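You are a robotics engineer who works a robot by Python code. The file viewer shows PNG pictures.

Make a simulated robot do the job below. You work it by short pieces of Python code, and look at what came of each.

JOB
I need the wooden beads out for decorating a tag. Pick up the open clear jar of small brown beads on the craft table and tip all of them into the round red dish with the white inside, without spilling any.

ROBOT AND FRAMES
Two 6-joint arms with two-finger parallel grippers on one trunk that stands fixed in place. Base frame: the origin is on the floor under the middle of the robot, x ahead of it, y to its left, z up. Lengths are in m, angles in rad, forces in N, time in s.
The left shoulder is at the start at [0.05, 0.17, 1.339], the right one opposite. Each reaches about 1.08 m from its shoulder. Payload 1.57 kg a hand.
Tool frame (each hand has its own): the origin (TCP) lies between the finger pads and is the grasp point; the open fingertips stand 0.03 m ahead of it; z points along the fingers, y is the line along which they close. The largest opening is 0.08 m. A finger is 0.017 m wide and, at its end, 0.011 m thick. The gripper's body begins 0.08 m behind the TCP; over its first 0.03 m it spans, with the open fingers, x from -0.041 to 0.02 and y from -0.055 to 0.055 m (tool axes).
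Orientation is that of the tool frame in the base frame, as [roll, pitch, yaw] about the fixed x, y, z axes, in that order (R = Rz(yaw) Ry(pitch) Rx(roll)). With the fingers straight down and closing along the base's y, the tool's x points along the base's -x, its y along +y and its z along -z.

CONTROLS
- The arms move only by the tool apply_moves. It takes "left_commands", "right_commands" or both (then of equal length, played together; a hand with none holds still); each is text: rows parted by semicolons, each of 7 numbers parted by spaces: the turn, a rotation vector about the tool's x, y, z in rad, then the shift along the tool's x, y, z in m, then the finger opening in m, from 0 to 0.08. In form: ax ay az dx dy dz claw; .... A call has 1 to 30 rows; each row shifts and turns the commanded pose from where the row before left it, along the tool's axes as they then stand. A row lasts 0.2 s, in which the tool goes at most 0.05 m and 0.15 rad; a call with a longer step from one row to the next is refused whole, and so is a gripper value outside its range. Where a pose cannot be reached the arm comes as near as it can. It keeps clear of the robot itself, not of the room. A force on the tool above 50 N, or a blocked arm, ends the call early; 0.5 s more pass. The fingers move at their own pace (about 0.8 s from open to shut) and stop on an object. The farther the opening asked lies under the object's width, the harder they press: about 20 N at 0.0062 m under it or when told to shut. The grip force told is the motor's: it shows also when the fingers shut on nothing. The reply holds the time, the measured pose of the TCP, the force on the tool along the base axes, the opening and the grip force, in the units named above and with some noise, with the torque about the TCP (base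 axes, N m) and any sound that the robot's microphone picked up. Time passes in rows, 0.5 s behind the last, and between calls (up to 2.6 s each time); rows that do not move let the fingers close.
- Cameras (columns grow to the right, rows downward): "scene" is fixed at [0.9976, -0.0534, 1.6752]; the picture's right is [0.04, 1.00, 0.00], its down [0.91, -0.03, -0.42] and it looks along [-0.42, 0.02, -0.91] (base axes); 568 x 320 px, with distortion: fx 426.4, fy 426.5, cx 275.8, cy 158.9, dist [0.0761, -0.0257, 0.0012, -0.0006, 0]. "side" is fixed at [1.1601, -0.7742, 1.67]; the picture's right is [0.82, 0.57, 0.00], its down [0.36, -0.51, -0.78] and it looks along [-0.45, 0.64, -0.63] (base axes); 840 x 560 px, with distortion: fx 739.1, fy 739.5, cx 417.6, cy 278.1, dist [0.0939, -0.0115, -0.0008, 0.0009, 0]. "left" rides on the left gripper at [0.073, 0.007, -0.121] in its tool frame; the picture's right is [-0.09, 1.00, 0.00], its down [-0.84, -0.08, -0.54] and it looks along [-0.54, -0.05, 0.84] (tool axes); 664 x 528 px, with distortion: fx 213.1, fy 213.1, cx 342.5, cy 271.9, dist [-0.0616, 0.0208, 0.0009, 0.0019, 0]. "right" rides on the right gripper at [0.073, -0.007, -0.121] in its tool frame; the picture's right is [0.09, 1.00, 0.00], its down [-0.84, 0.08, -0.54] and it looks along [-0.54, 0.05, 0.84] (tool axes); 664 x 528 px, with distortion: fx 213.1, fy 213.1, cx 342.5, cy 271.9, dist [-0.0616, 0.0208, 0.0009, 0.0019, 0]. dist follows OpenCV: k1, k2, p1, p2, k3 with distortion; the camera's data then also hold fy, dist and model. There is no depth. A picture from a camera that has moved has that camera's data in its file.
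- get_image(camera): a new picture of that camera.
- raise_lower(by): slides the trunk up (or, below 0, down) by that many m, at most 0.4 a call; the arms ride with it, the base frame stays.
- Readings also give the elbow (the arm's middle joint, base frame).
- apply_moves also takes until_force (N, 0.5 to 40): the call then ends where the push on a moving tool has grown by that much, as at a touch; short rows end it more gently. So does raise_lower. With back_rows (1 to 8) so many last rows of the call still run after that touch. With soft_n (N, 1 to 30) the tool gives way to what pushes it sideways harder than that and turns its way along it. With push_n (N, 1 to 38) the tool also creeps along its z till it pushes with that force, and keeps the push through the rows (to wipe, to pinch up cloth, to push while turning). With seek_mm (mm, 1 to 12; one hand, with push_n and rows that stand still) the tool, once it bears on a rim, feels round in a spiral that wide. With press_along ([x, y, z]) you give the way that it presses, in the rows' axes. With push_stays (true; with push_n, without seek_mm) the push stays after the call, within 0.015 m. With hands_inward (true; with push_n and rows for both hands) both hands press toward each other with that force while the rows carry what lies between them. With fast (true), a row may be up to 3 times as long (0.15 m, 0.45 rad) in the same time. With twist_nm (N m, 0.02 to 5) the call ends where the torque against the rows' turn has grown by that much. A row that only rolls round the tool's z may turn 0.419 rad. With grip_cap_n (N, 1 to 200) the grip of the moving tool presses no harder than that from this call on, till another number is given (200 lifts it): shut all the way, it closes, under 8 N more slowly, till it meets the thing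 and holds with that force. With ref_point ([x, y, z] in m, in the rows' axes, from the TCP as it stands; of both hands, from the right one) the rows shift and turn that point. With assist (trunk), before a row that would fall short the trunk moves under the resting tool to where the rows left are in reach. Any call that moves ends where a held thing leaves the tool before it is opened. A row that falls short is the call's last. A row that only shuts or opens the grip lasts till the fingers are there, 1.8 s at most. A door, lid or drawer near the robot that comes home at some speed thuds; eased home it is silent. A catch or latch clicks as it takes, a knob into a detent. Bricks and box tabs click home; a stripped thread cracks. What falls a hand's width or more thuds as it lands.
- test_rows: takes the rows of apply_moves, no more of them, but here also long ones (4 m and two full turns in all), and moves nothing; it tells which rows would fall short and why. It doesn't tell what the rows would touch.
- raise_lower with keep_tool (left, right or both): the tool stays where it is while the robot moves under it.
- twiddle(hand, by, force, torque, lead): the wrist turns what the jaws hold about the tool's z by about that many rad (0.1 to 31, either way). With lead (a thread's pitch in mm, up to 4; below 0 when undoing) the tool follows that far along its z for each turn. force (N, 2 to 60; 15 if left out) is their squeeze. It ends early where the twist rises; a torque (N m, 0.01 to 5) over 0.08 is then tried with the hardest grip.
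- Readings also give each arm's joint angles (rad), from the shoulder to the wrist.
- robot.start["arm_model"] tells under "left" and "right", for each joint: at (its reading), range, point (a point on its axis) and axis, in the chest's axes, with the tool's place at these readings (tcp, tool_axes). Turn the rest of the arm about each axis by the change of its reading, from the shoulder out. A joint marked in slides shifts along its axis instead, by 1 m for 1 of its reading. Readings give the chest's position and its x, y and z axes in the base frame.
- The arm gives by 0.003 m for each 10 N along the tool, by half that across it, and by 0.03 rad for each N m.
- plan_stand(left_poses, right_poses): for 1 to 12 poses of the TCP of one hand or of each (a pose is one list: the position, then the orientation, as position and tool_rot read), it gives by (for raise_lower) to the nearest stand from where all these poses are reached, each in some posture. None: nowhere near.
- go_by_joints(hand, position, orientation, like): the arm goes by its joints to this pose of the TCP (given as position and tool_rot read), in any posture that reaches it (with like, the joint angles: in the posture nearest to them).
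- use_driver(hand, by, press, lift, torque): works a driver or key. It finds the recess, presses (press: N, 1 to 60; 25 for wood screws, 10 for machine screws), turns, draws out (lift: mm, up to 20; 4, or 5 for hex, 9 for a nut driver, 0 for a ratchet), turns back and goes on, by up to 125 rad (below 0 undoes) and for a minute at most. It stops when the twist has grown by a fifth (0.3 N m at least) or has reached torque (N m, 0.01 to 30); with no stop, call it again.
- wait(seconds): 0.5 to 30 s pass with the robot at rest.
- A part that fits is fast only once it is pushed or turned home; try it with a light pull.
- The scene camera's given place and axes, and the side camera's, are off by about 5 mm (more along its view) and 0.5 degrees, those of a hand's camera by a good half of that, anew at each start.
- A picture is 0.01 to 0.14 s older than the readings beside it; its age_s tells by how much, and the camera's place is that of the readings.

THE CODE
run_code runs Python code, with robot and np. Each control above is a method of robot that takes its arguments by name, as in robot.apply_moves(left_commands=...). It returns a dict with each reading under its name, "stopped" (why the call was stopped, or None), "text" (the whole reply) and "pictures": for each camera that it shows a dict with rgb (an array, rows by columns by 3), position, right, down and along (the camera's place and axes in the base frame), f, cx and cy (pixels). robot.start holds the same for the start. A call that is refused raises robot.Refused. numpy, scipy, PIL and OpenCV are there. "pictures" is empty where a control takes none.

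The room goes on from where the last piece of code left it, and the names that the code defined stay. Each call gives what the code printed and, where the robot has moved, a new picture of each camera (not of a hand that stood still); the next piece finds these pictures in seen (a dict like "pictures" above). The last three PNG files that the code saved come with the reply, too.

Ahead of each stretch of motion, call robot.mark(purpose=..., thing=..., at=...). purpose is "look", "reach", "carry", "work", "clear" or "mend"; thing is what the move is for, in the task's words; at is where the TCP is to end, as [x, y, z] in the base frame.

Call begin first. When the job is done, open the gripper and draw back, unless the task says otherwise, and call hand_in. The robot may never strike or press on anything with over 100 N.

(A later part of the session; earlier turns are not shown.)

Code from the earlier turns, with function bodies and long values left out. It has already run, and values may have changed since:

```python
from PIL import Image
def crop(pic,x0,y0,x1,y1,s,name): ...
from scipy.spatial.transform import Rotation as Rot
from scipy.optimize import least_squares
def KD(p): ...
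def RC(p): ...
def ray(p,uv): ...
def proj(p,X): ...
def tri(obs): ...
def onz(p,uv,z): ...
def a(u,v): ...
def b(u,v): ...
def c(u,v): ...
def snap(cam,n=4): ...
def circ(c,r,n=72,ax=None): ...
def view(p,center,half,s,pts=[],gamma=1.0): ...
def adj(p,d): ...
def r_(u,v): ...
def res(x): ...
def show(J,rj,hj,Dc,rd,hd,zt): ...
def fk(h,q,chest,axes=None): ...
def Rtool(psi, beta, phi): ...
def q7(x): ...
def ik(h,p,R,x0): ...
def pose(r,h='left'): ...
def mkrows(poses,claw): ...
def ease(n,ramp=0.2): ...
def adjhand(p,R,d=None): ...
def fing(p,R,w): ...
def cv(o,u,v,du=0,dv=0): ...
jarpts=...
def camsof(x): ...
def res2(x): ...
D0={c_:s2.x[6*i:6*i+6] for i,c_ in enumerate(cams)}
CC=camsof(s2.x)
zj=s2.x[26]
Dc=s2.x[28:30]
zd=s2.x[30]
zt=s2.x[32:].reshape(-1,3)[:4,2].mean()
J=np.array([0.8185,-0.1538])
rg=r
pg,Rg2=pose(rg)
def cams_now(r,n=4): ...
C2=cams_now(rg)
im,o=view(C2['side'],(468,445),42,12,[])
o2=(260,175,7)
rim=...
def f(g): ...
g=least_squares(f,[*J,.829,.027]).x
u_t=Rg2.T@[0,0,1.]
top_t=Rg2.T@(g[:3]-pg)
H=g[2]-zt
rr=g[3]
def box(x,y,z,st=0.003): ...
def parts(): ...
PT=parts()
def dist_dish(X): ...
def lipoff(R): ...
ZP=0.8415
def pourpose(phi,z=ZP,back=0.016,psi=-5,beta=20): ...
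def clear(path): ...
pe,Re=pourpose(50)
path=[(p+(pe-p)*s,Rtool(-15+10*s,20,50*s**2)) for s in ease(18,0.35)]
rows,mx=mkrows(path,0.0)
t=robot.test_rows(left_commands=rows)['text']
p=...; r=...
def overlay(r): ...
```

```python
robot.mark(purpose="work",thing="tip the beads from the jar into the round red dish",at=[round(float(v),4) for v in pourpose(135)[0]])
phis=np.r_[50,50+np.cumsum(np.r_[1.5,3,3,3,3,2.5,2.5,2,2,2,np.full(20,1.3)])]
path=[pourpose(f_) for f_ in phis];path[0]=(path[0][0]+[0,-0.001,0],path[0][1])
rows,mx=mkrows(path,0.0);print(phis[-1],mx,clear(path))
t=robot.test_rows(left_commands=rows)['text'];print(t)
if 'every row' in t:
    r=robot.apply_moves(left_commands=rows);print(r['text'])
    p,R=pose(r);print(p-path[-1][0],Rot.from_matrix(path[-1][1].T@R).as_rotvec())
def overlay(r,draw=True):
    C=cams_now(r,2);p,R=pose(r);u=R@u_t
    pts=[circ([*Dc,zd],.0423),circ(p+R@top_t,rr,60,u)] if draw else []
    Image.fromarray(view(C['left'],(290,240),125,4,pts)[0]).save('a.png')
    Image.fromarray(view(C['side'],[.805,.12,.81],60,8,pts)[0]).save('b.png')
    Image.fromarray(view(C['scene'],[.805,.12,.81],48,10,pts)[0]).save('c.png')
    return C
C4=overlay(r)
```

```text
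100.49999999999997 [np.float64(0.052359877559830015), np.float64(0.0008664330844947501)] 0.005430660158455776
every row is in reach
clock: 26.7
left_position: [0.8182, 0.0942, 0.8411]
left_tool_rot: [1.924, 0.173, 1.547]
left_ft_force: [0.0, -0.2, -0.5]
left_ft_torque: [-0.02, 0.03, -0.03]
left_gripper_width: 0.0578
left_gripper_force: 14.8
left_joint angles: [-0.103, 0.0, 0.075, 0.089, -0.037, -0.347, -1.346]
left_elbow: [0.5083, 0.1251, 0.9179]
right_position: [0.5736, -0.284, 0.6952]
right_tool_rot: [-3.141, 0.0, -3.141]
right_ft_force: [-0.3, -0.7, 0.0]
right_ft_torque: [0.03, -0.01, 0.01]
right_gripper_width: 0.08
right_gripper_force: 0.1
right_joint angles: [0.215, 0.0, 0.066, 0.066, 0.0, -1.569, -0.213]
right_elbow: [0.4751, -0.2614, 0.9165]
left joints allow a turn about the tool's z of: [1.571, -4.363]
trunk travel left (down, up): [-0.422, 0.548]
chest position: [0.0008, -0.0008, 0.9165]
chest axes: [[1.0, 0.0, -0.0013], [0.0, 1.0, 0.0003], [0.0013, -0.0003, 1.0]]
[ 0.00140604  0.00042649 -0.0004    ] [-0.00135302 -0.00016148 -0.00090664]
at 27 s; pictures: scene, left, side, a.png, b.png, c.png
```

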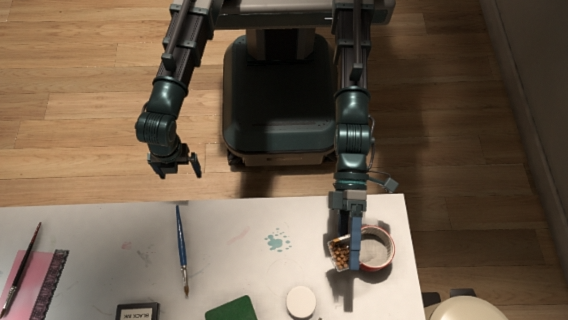

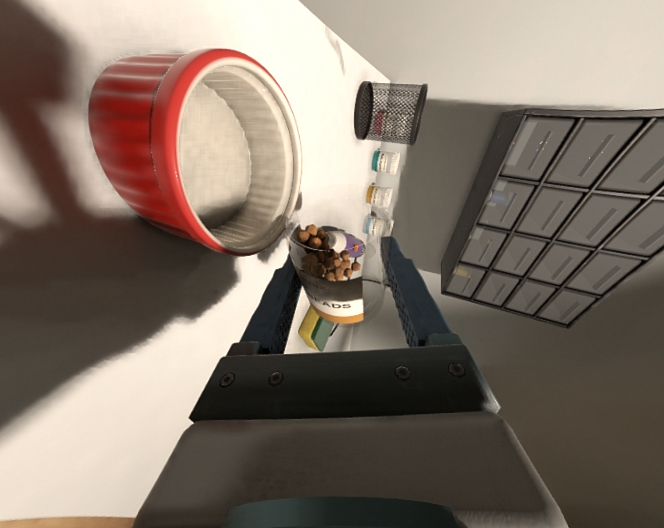

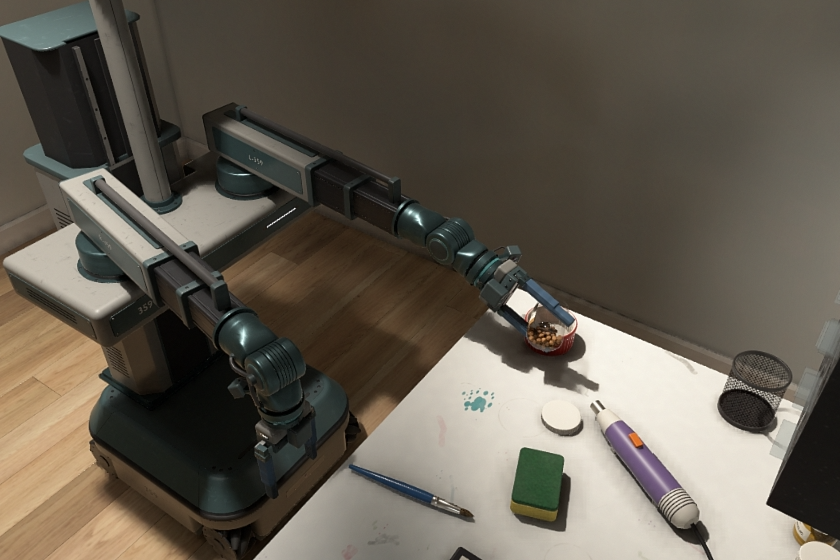

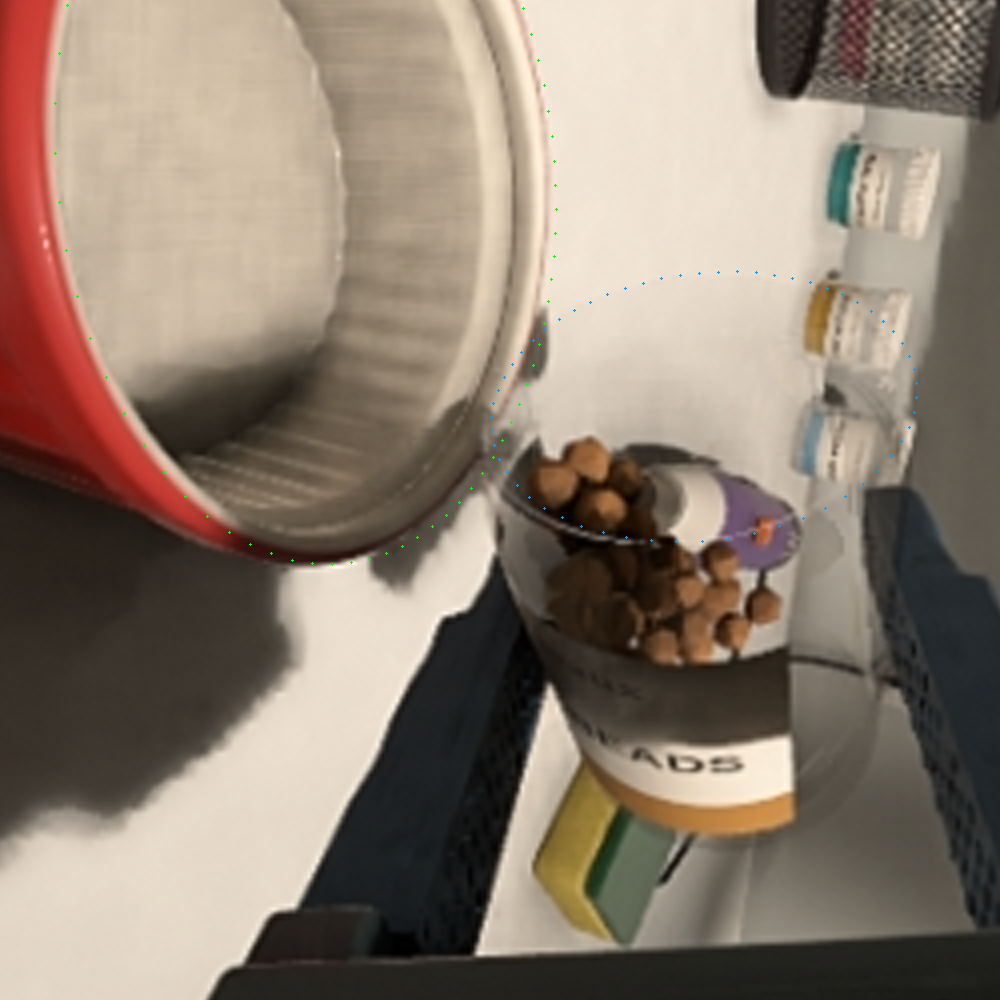

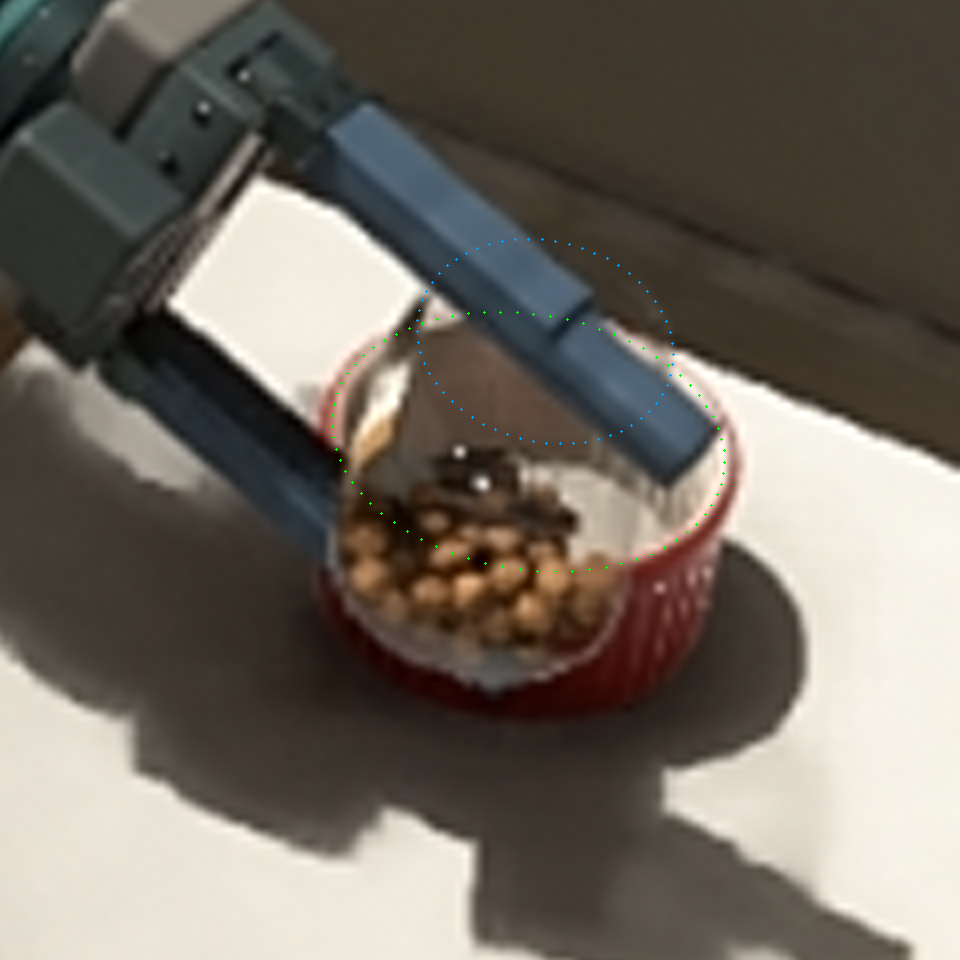

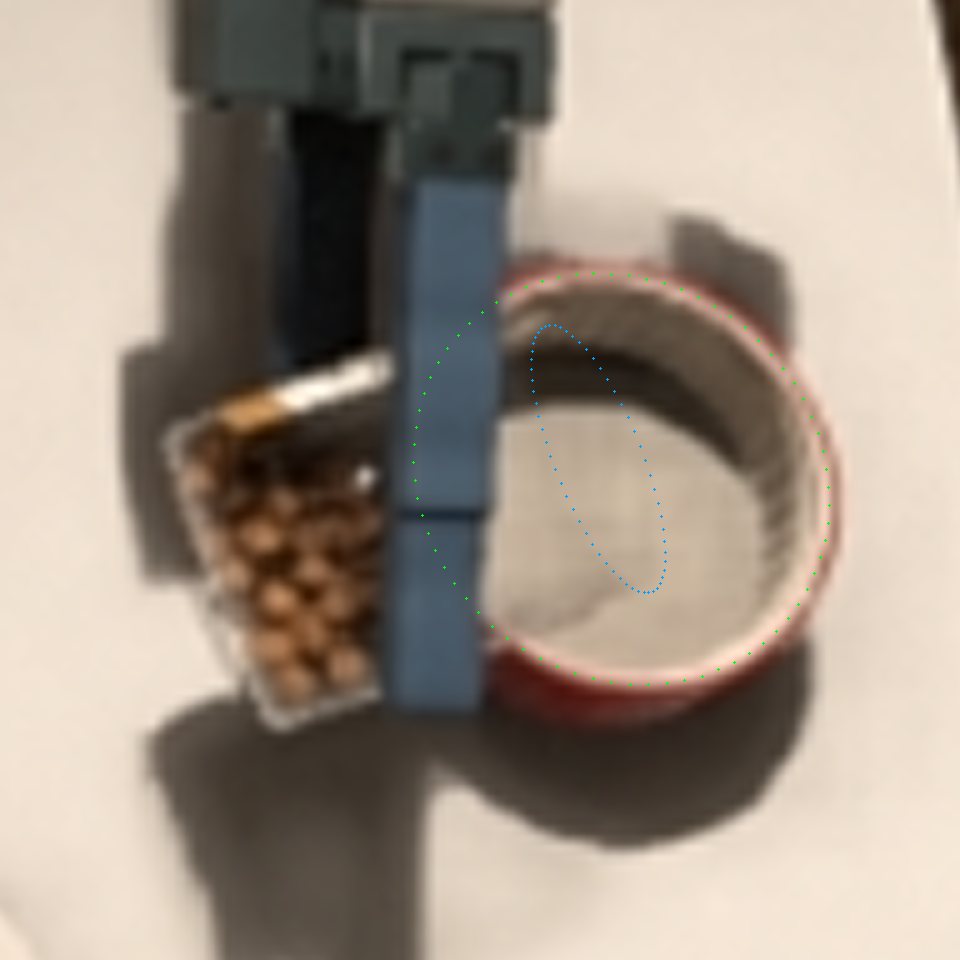

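```python
phis=np.linspace(100.5,135,31)
path=[pourpose(f_) for f_ in phis]
rows,mx=mkrows(path,0.0);print(phis[-1],mx,clear(path),min((p+X@R.T)[:,2].min() for p,R in path for X in PT.values()))
t=robot.test_rows(left_commands=rows)['text'];print(t)
if 'every row' in t:
    r=robot.apply_moves(left_commands=rows);print(r['text'])
    p,R=pose(r);print(p-path[-1][0],Rot.from_matrix(path[-1][1].T@R).as_rotvec())
C5=overlay(r)
```

```text
135.0 [np.float64(0.02007128639793511), np.float64(0.0008912219064930084)] 0.006293362768945533 0.7924710853233752
every row is in reach
clock: 33.8
left_position: [0.8233, 0.1183, 0.8404]
left_tool_rot: [2.042, 0.727, 1.808]
left_ft_force: [0.3, 0.5, -0.6]
left_ft_torque: [0.01, 0.01, 0.0]
left_gripper_width: 0.0578
left_gripper_force: 15.2
left_joint angles: [-0.058, 0.0, 0.077, 0.091, 0.086, -0.347, -0.878]
left_elbow: [0.5176, 0.1439, 0.9175]
right_position: [0.5736, -0.284, 0.6952]
right_tool_rot: [-3.141, 0.0, -3.141]
right_ft_force: [-0.8, 0.6, 0.3]
right_ft_torque: [0.01, 0.03, 0.01]
right_gripper_width: 0.08
right_gripper_force: 0.0
right_joint angles: [0.215, 0.0, 0.066, 0.066, 0.0, -1.569, -0.213]
right_elbow: [0.4751, -0.2614, 0.9165]
left joints allow a turn about the tool's z of: [2.094, -3.84]
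trunk travel left (down, up): [-0.422, 0.548]
chest position: [0.0008, -0.0008, 0.9165]
chest axes: [[1.0, 0.0, -0.0013], [0.0, 1.0, 0.0002], [0.0013, -0.0002, 1.0]]
[ 0.00087706  0.00112539 -0.0011    ] [-0.00078505 -0.00347999  0.00152939]
at 35 s; pictures: scene, left, side, a.png, b.png, c.png
```

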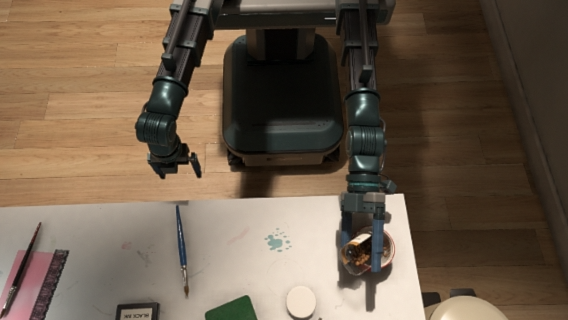

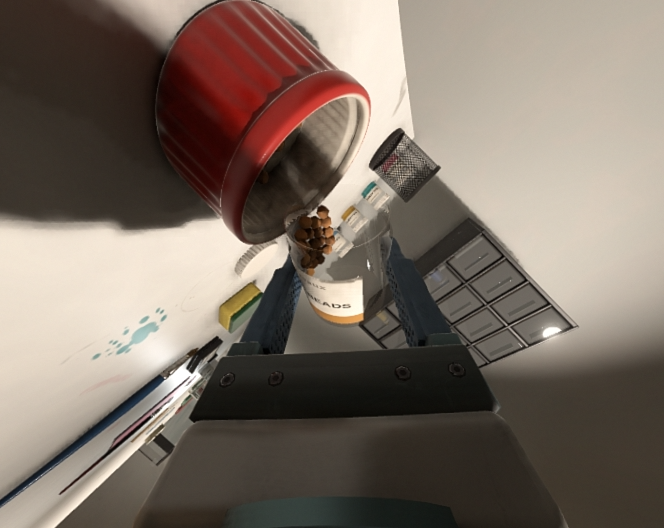

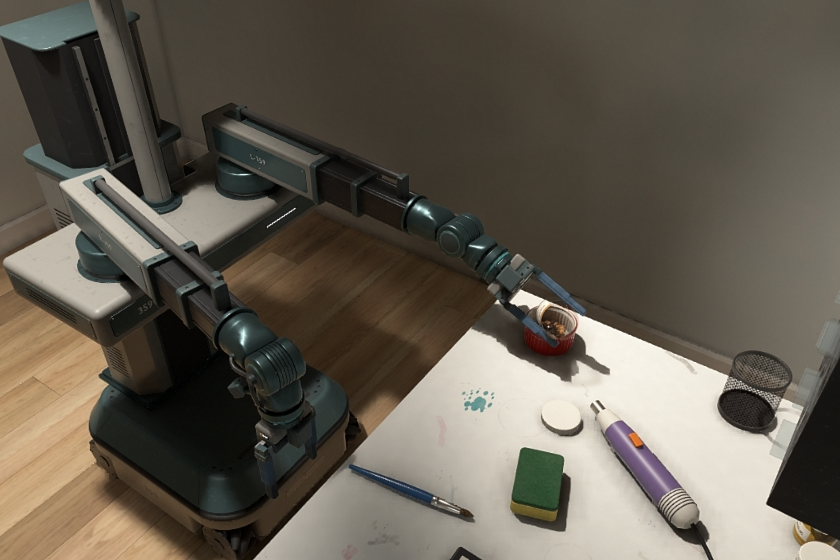

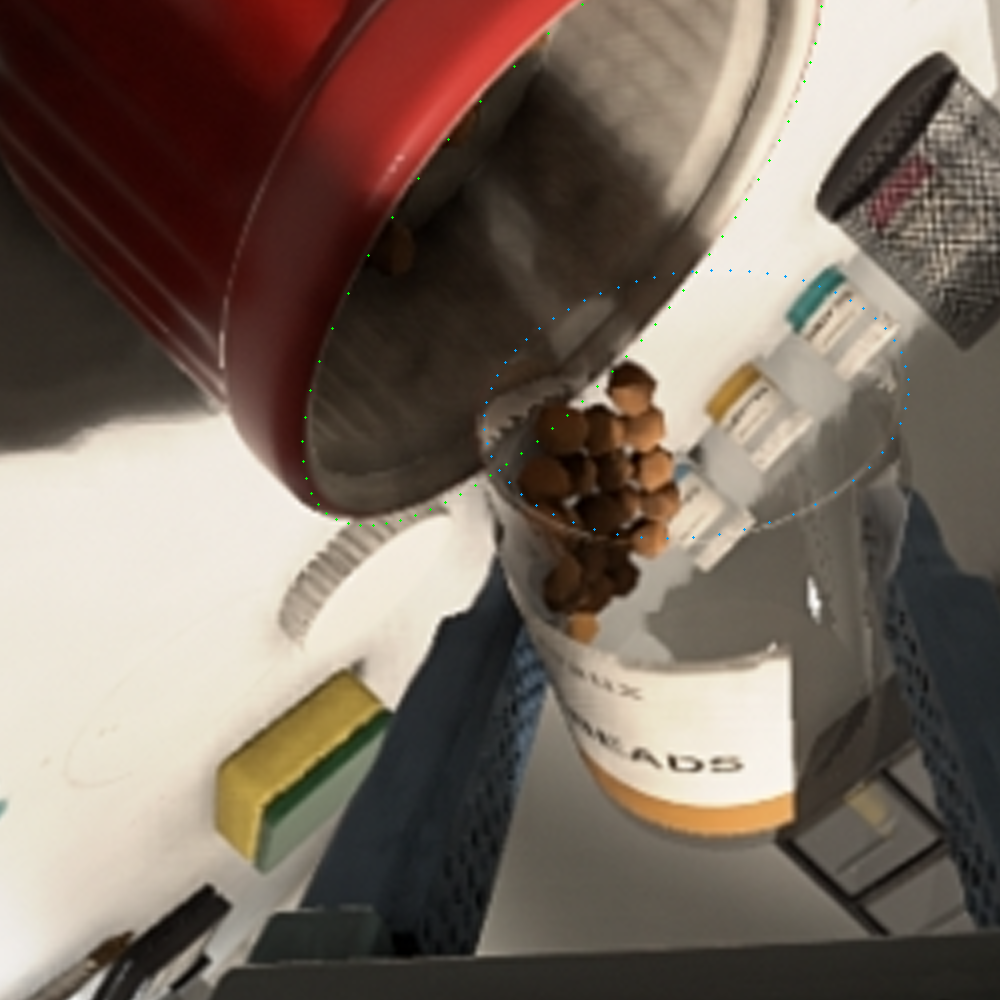

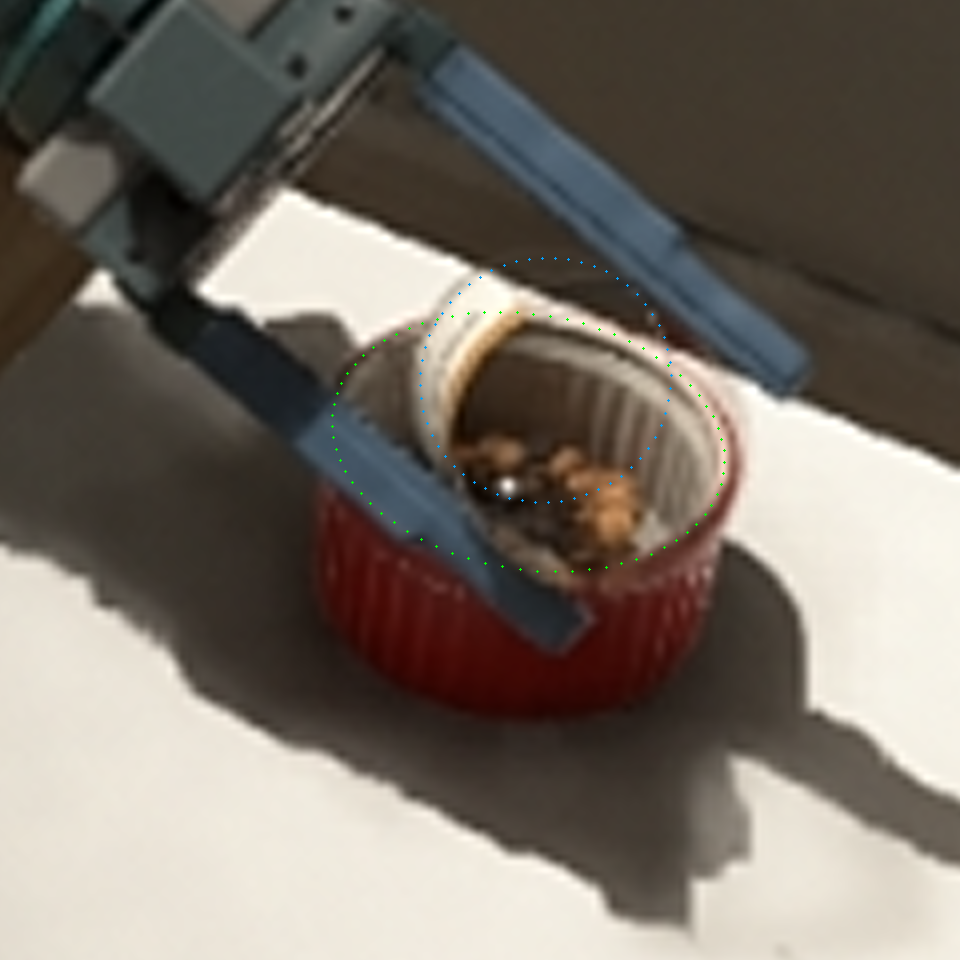

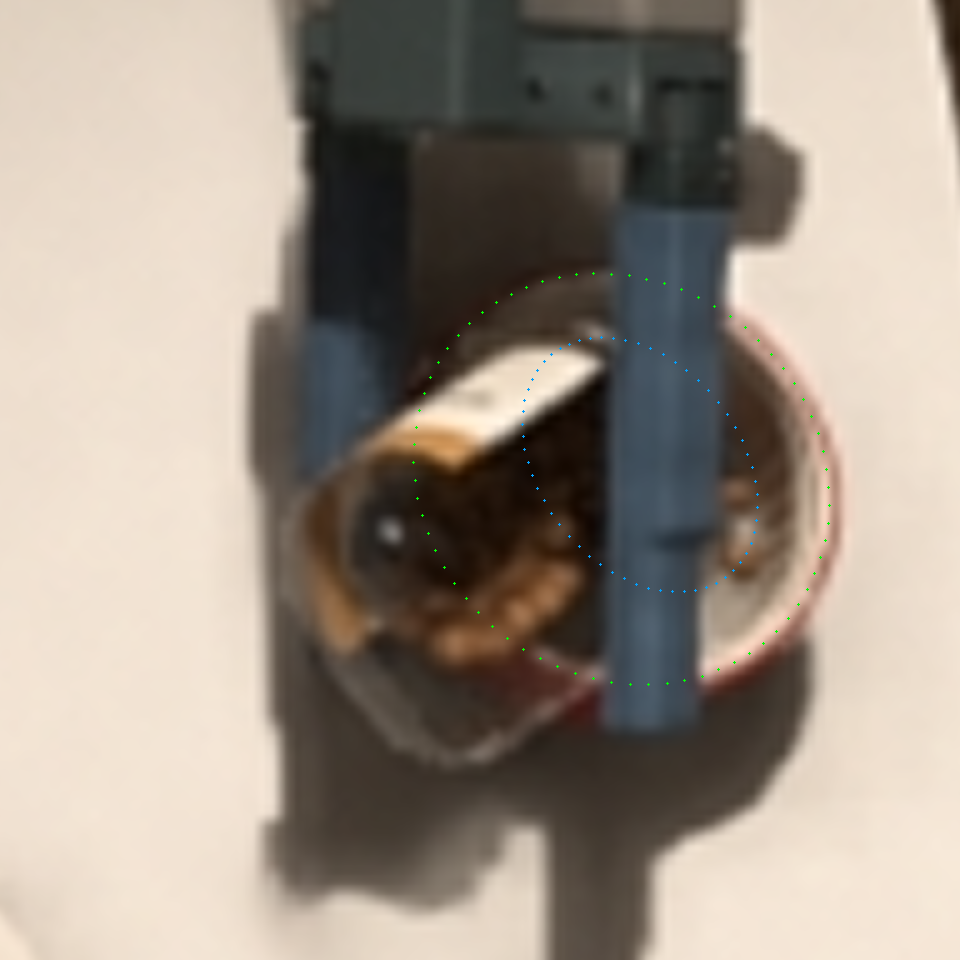

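```python
ZW=ZP+0.22*np.sin(np.radians(20))
def pp2(phi,beta,zw=None): return pourpose(phi,z=(ZW if zw is None else zw)-0.22*np.sin(np.radians(beta)),beta=beta)
ss=np.linspace(0,1,23)
path=[pp2(135+35*(0.7*s+0.3*s*s),20-4*s**1.5) for s in ss]
for p,R in path[::3]+[path[-1]]:
    lo,u=lipoff(R);print(np.round(p,3),'tilt %.0f lip %.3f'%(np.degrees(np.arccos(u[2])),p[2]+lo[2]-.798))
robot.mark(purpose="work",thing="tip the beads from the jar into the round red dish",at=[round(float(v),4) for v in path[-1][0]])
rows,mx=mkrows(path,0.0);print(mx,clear(path),min((p+X@R.T)[:,2].min() for p,R in path for X in PT.values()))
t=robot.test_rows(left_commands=rows)['text'];print(t)
if 'every row' in t and clear(path)>0.005:
    r=robot.apply_moves(left_commands=rows);print(r['text'])
    p,R=pose(r);print(p-path[-1][0],Rot.from_matrix(path[-1][1].T@R).as_rotvec())
C6=overlay(r,False)
```

```text
[0.822 0.117 0.841] tilt 121 lip -0.004
[0.823 0.12  0.842] tilt 123 lip -0.004
[0.823 0.123 0.844] tilt 126 lip -0.004
[0.822 0.127 0.845] tilt 129 lip -0.003
[0.822 0.13  0.847] tilt 133 lip -0.002
[0.821 0.134 0.85 ] tilt 136 lip -0.001
[0.821 0.138 0.852] tilt 139 lip 0.001
[0.82  0.142 0.855] tilt 142 lip 0.004
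[0.82  0.144 0.856] tilt 143 lip 0.005
[np.float64(0.03602653079376076), np.float64(0.0017014541248521265)] 0.006293845961539016 0.7876190286537952
every row is in reach
clock: 39.7
left_position: [0.821, 0.1447, 0.8559]
left_tool_rot: [2.593, 1.246, 2.487]
left_ft_force: [-0.7, 0.2, 0.1]
left_ft_torque: [0.01, -0.01, 0.0]
left_gripper_width: 0.0578
left_gripper_force: 15.4
left_joint angles: [-0.014, 0.0, 0.072, 0.086, 0.244, -0.284, -0.429]
left_elbow: [0.5088, 0.1634, 0.9156]
right_position: [0.5736, -0.284, 0.6952]
right_tool_rot: [-3.141, 0.0, -3.141]
right_ft_force: [0.4, 0.4, 0.0]
right_ft_torque: [0.02, -0.02, 0.0]
right_gripper_width: 0.08
right_gripper_force: 0.1
right_joint angles: [0.215, 0.0, 0.066, 0.066, 0.0, -1.569, -0.213]
right_elbow: [0.4751, -0.2614, 0.9165]
left joints allow a turn about the tool's z of: [2.618, -3.491]
trunk travel left (down, up): [-0.422, 0.548]
chest position: [0.0008, -0.0008, 0.9165]
chest axes: [[1.0, 0.0, -0.0013], [0.0, 1.0, 0.0002], [0.0013, -0.0002, 1.0]]
[ 0.00142438  0.00097038 -0.00020421] [-0.00576274 -0.00252156 -0.0022017 ]
at 40 s; pictures: scene, left, side, a.png, b.png, c.png
```

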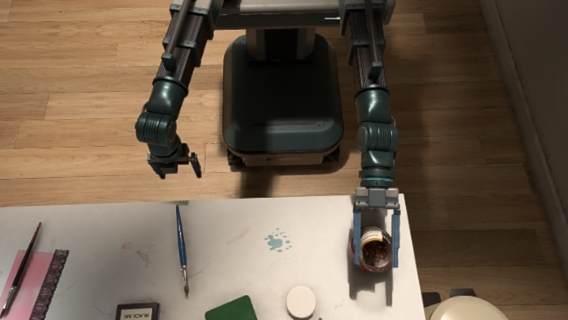

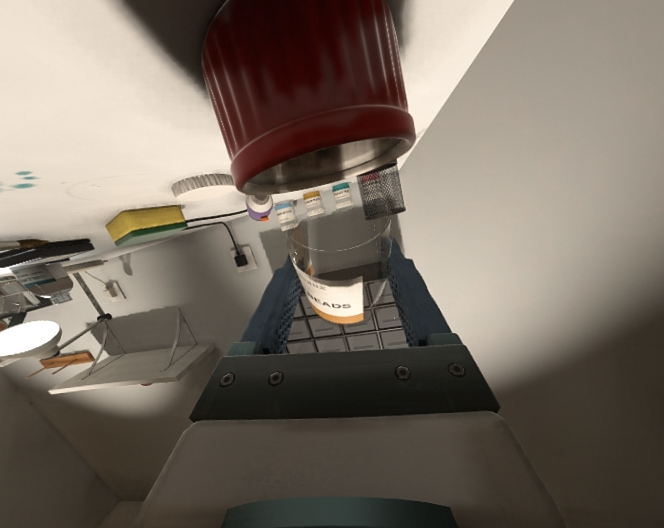

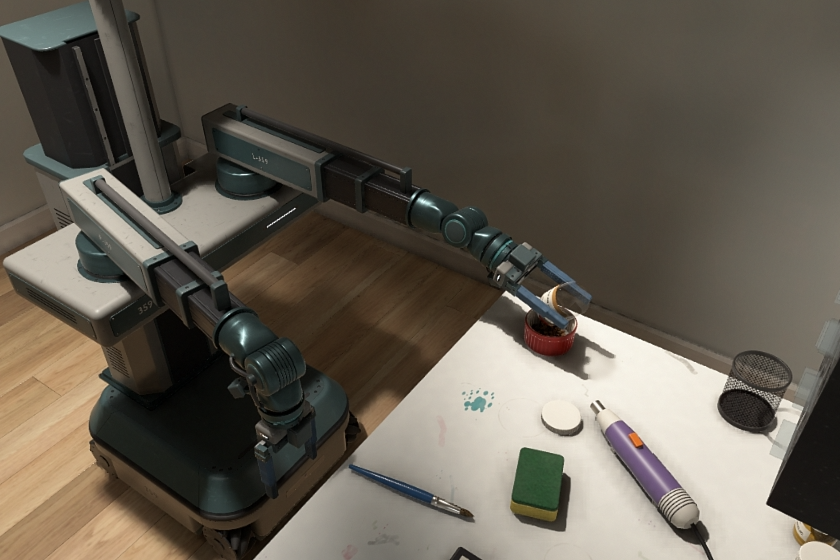

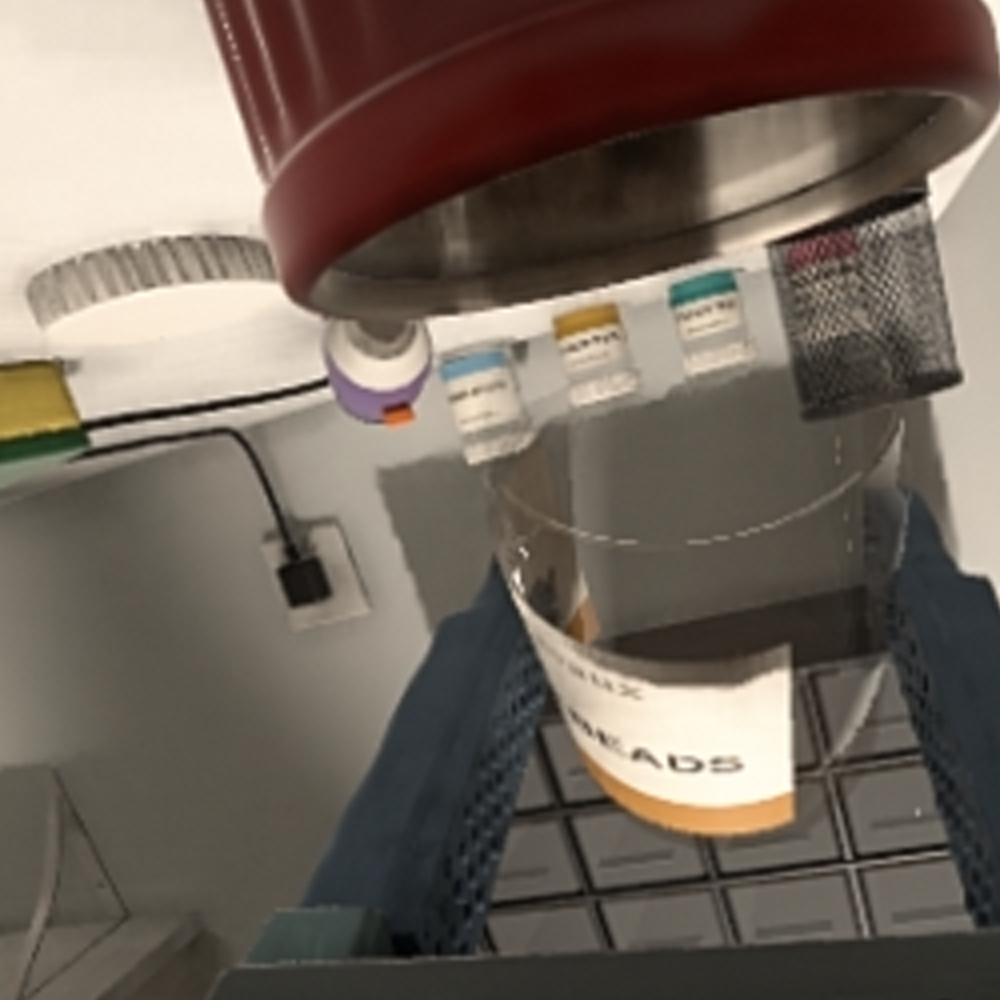

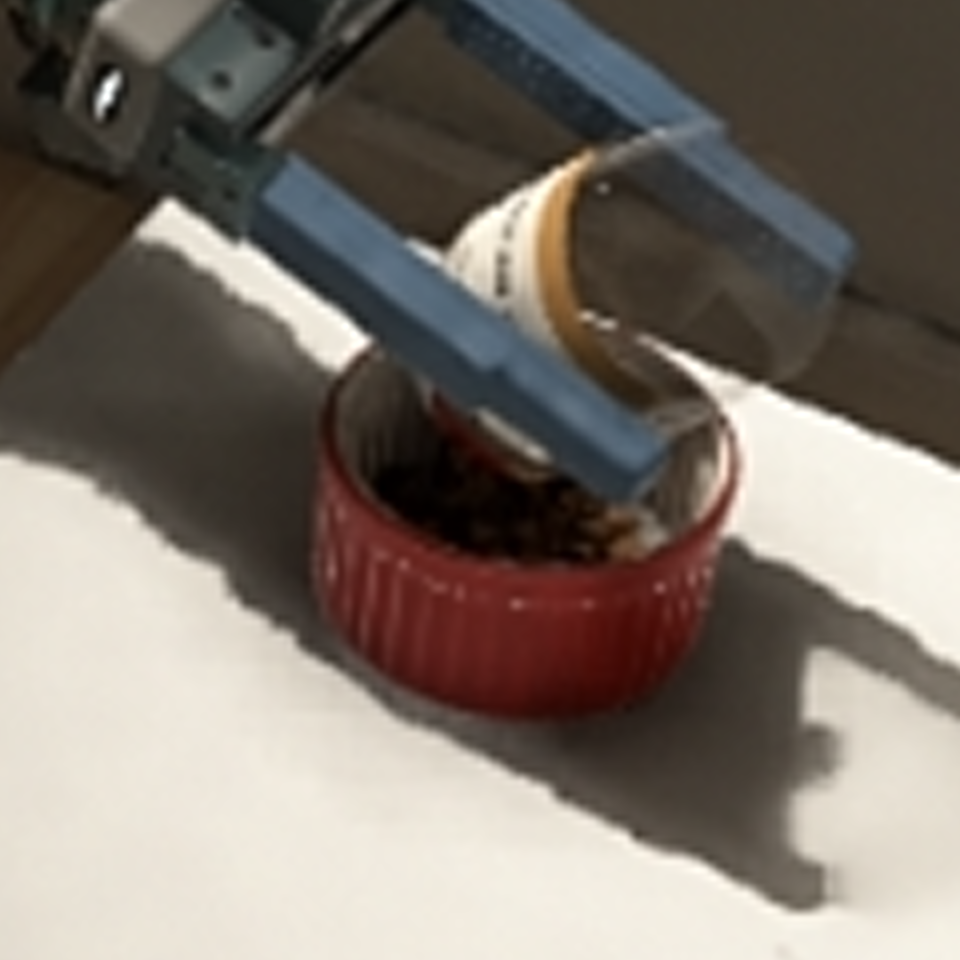

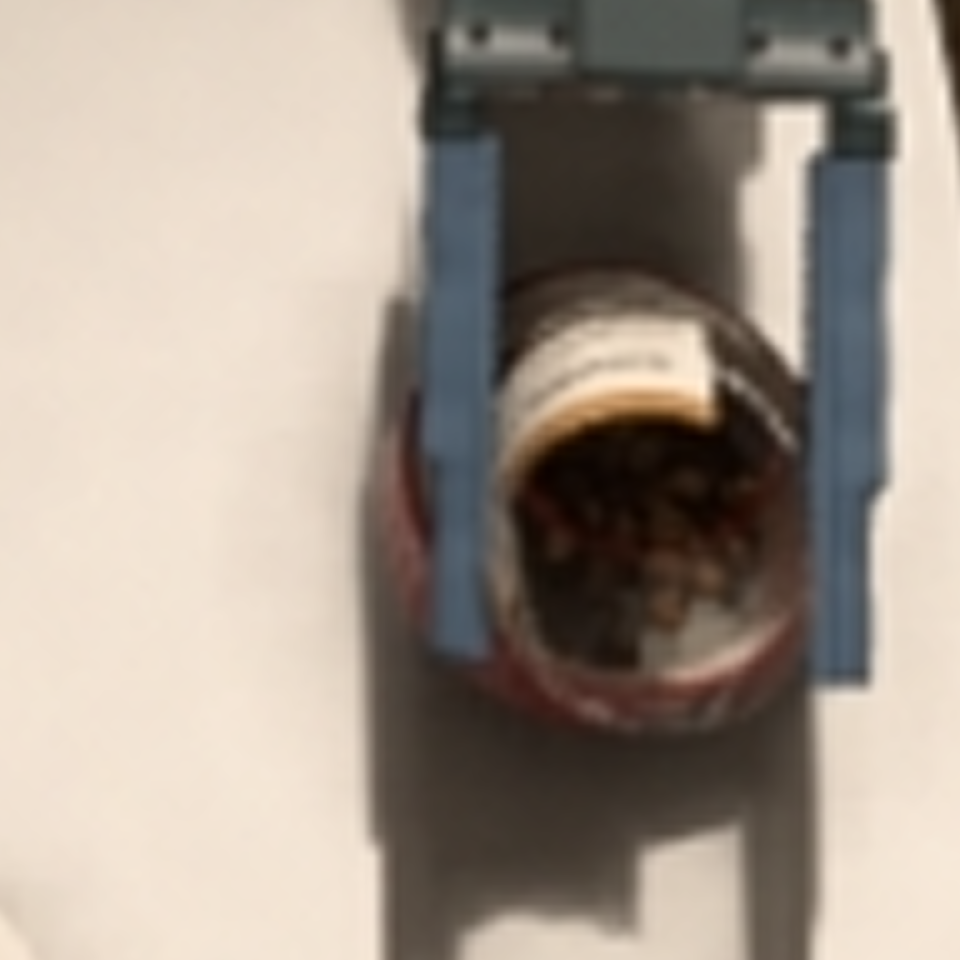

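```python
ps=path[-1][0].copy();ps[:2]+=0.001
tgt=np.array([0.818,-0.1537])
path=[]
for s in ease(28,0.2):
    be=16+4*s**2
    path.append((np.r_[ps[:2]+(tgt-ps[:2])*s**1.4,ZW-0.22*np.sin(np.radians(be))],Rtool(-5-10*s**1.4,be,170*(1-s))))
rows,mx=mkrows(path,0.0);print(mx,clear(path),min((p+X@R.T)[:,2].min() for p,R in path for X in PT.values()))
t=robot.test_rows(left_commands=rows)['text'];print(t)
if 'every row' in t and clear(path)>0.008:
    robot.mark(purpose="carry",thing="emptied clear jar",at=[0.818,-0.1537,0.784])
    r=robot.apply_moves(left_commands=rows);p,R=pose(r);print(r['stopped'],p,Rot.from_matrix(Rg2.T@R).as_rotvec(),r['left_gripper_width'])
    if r['stopped'] is None and np.linalg.norm(Rot.from_matrix(Rg2.T@R).as_rotvec())<0.03:
        r=robot.raise_lower(by=-0.0585,until_force=4);print(r['text'])
    C7=cams_now(r,2)
    Image.fromarray(view(C7['left'],(340,255),80,6,[])[0]).save('a.png')
    Image.fromarray(view(C7['scene'],[.8,.15,.78],48,10,[])[0]).save('b.png')
```

```text
[np.float64(0.13599026012601145), np.float64(0.017408327416449335)] 0.014433962652614218 0.7892571610666217
every row is in reach
None [ 0.8172 -0.1539  0.84  ] [-2.57849529e-03  1.57719154e-05  2.39231239e-03] 0.0578
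clock: 49.9
left_position: [0.8168, -0.1534, 0.7823]
left_tool_rot: [-3.139, -1.222, -0.265]
left_ft_force: [-0.1, -0.5, 3.3]
left_ft_torque: [-0.06, -0.06, 0.04]
left_gripper_width: 0.0578
left_gripper_force: 15.1
left_joint angles: [-0.445, 0.0, 0.108, 0.12, -0.464, -0.391, -2.646]
left_elbow: [0.5278, -0.0571, 0.8612]
right_position: [0.5717, -0.2845, 0.639]
right_tool_rot: [-3.141, 0.0, -3.141]
right_ft_force: [0.4, 0.8, 0.2]
right_ft_torque: [0.0, -0.01, 0.0]
right_gripper_width: 0.08
right_gripper_force: 0.1
right_joint angles: [0.215, 0.0, 0.066, 0.066, 0.0, -1.569, -0.215]
right_elbow: [0.4728, -0.2615, 0.8604]
trunk travel left (down, up): [-0.364, 0.606]
chest position: [0.0005, -0.0003, 0.8587]
chest axes: [[1.0, 0.0, -0.001], [0.0, 1.0, 0.0006], [0.001, -0.0006, 1.0]]
at 50 s; pictures: scene, right, left, side, a.png, b.png
```

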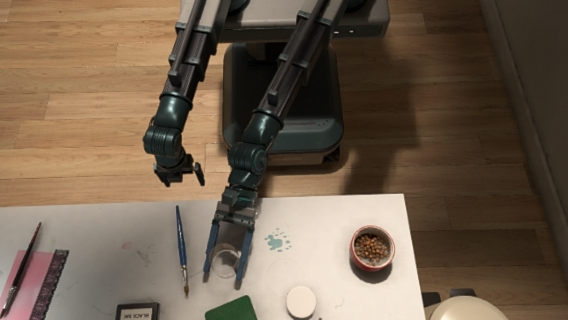

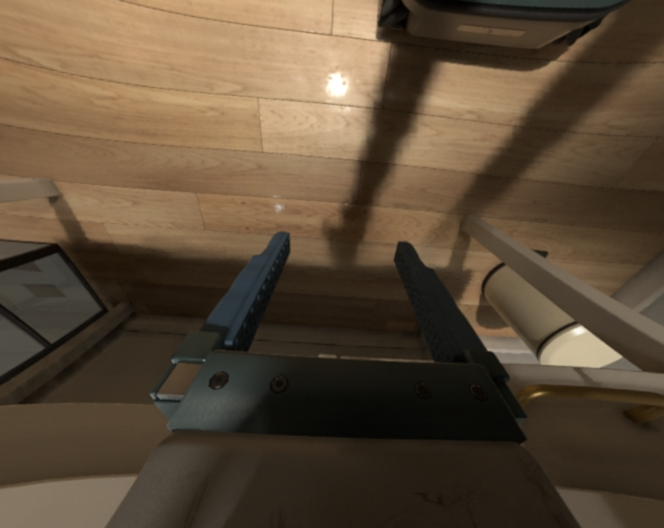

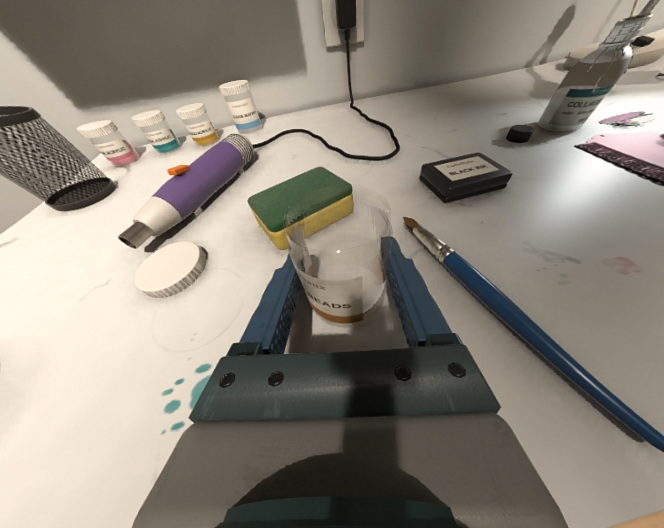

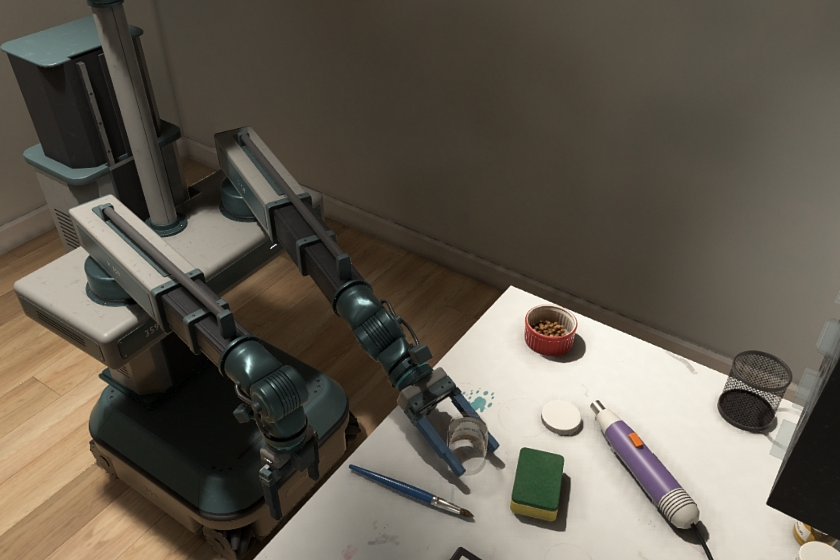

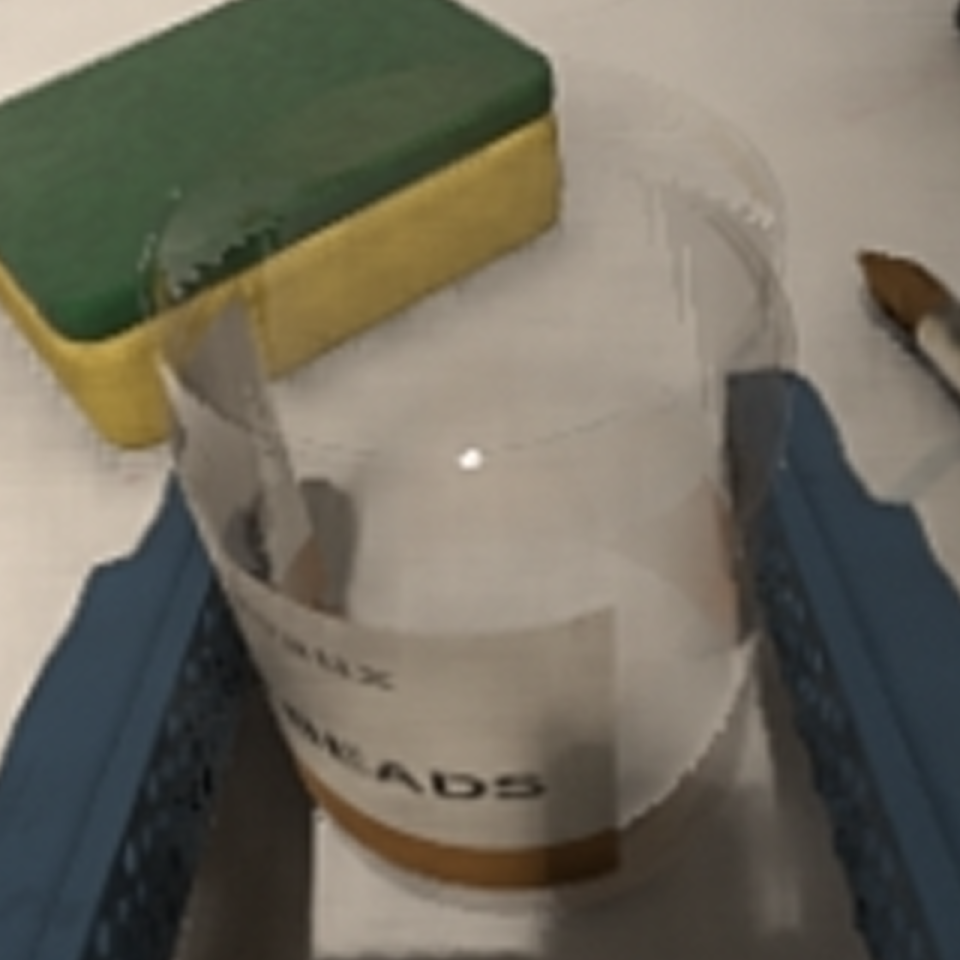

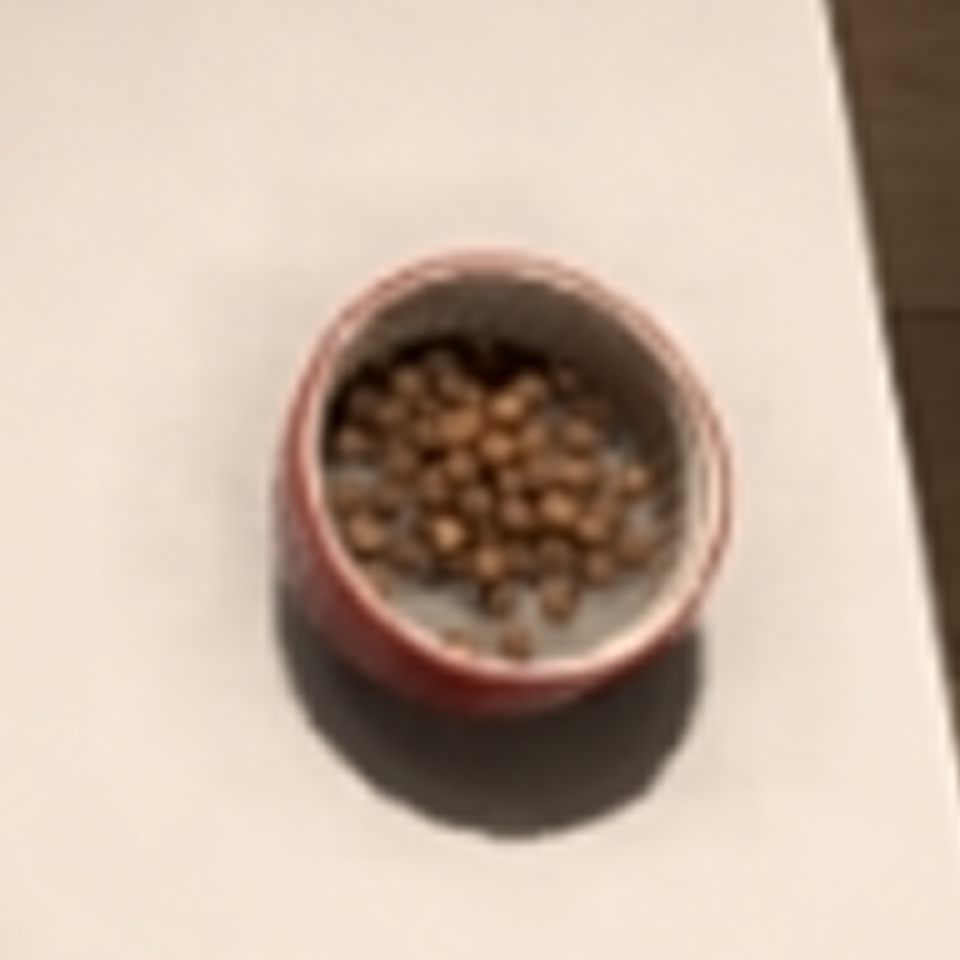

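```python
robot.mark(purpose="clear",thing="emptied clear jar",at=[0.817,-0.1535,0.983])
r=robot.apply_moves(left_commands="0 0 0 0 0 0 0.08");print(r['stopped'],r['left_gripper_width'],r['left_ft_force'])
if r['left_gripper_width']>0.076:
    r=robot.raise_lower(by=0.2);print(r['text'])
C8=cams_now(r,3)
crop(C8['scene'],160,180,440,320,4,'a.png')
crop(C8['side'],400,270,760,540,3,'b.png')
crop(C8['left'],0,150,664,528,2,'c.png')
```

```text
None 0.0798 [-0.6, -0.8, 0.0]
clock: 53.7
left_position: [0.819, -0.1546, 0.9816]
left_tool_rot: [-3.136, -1.223, -0.266]
left_ft_force: [1.1, 0.1, 0.3]
left_ft_torque: [0.03, 0.02, -0.02]
left_gripper_width: 0.0798
left_gripper_force: 0.1
left_joint angles: [-0.445, 0.0, 0.108, 0.12, -0.468, -0.389, -2.644]
left_elbow: [0.5267, -0.0546, 1.0555]
right_position: [0.5724, -0.2833, 0.8377]
right_tool_rot: [-3.141, 0.0, -3.141]
right_ft_force: [0.3, 0.4, 1.4]
right_ft_torque: [0.03, -0.03, -0.02]
right_gripper_width: 0.08
right_gripper_force: 0.0
right_joint angles: [0.215, 0.0, 0.066, 0.066, -0.002, -1.569, -0.215]
right_elbow: [0.4747, -0.2642, 1.0587]
trunk travel left (down, up): [-0.564, 0.406]
chest position: [0.0022, -0.0007, 1.0593]
chest axes: [[1.0, 0.0, -0.0013], [0.0, 1.0, 0.0006], [0.0013, -0.0006, 1.0]]
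at 54 s; pictures: scene, right, left, side, a.png, b.png, c.png
```

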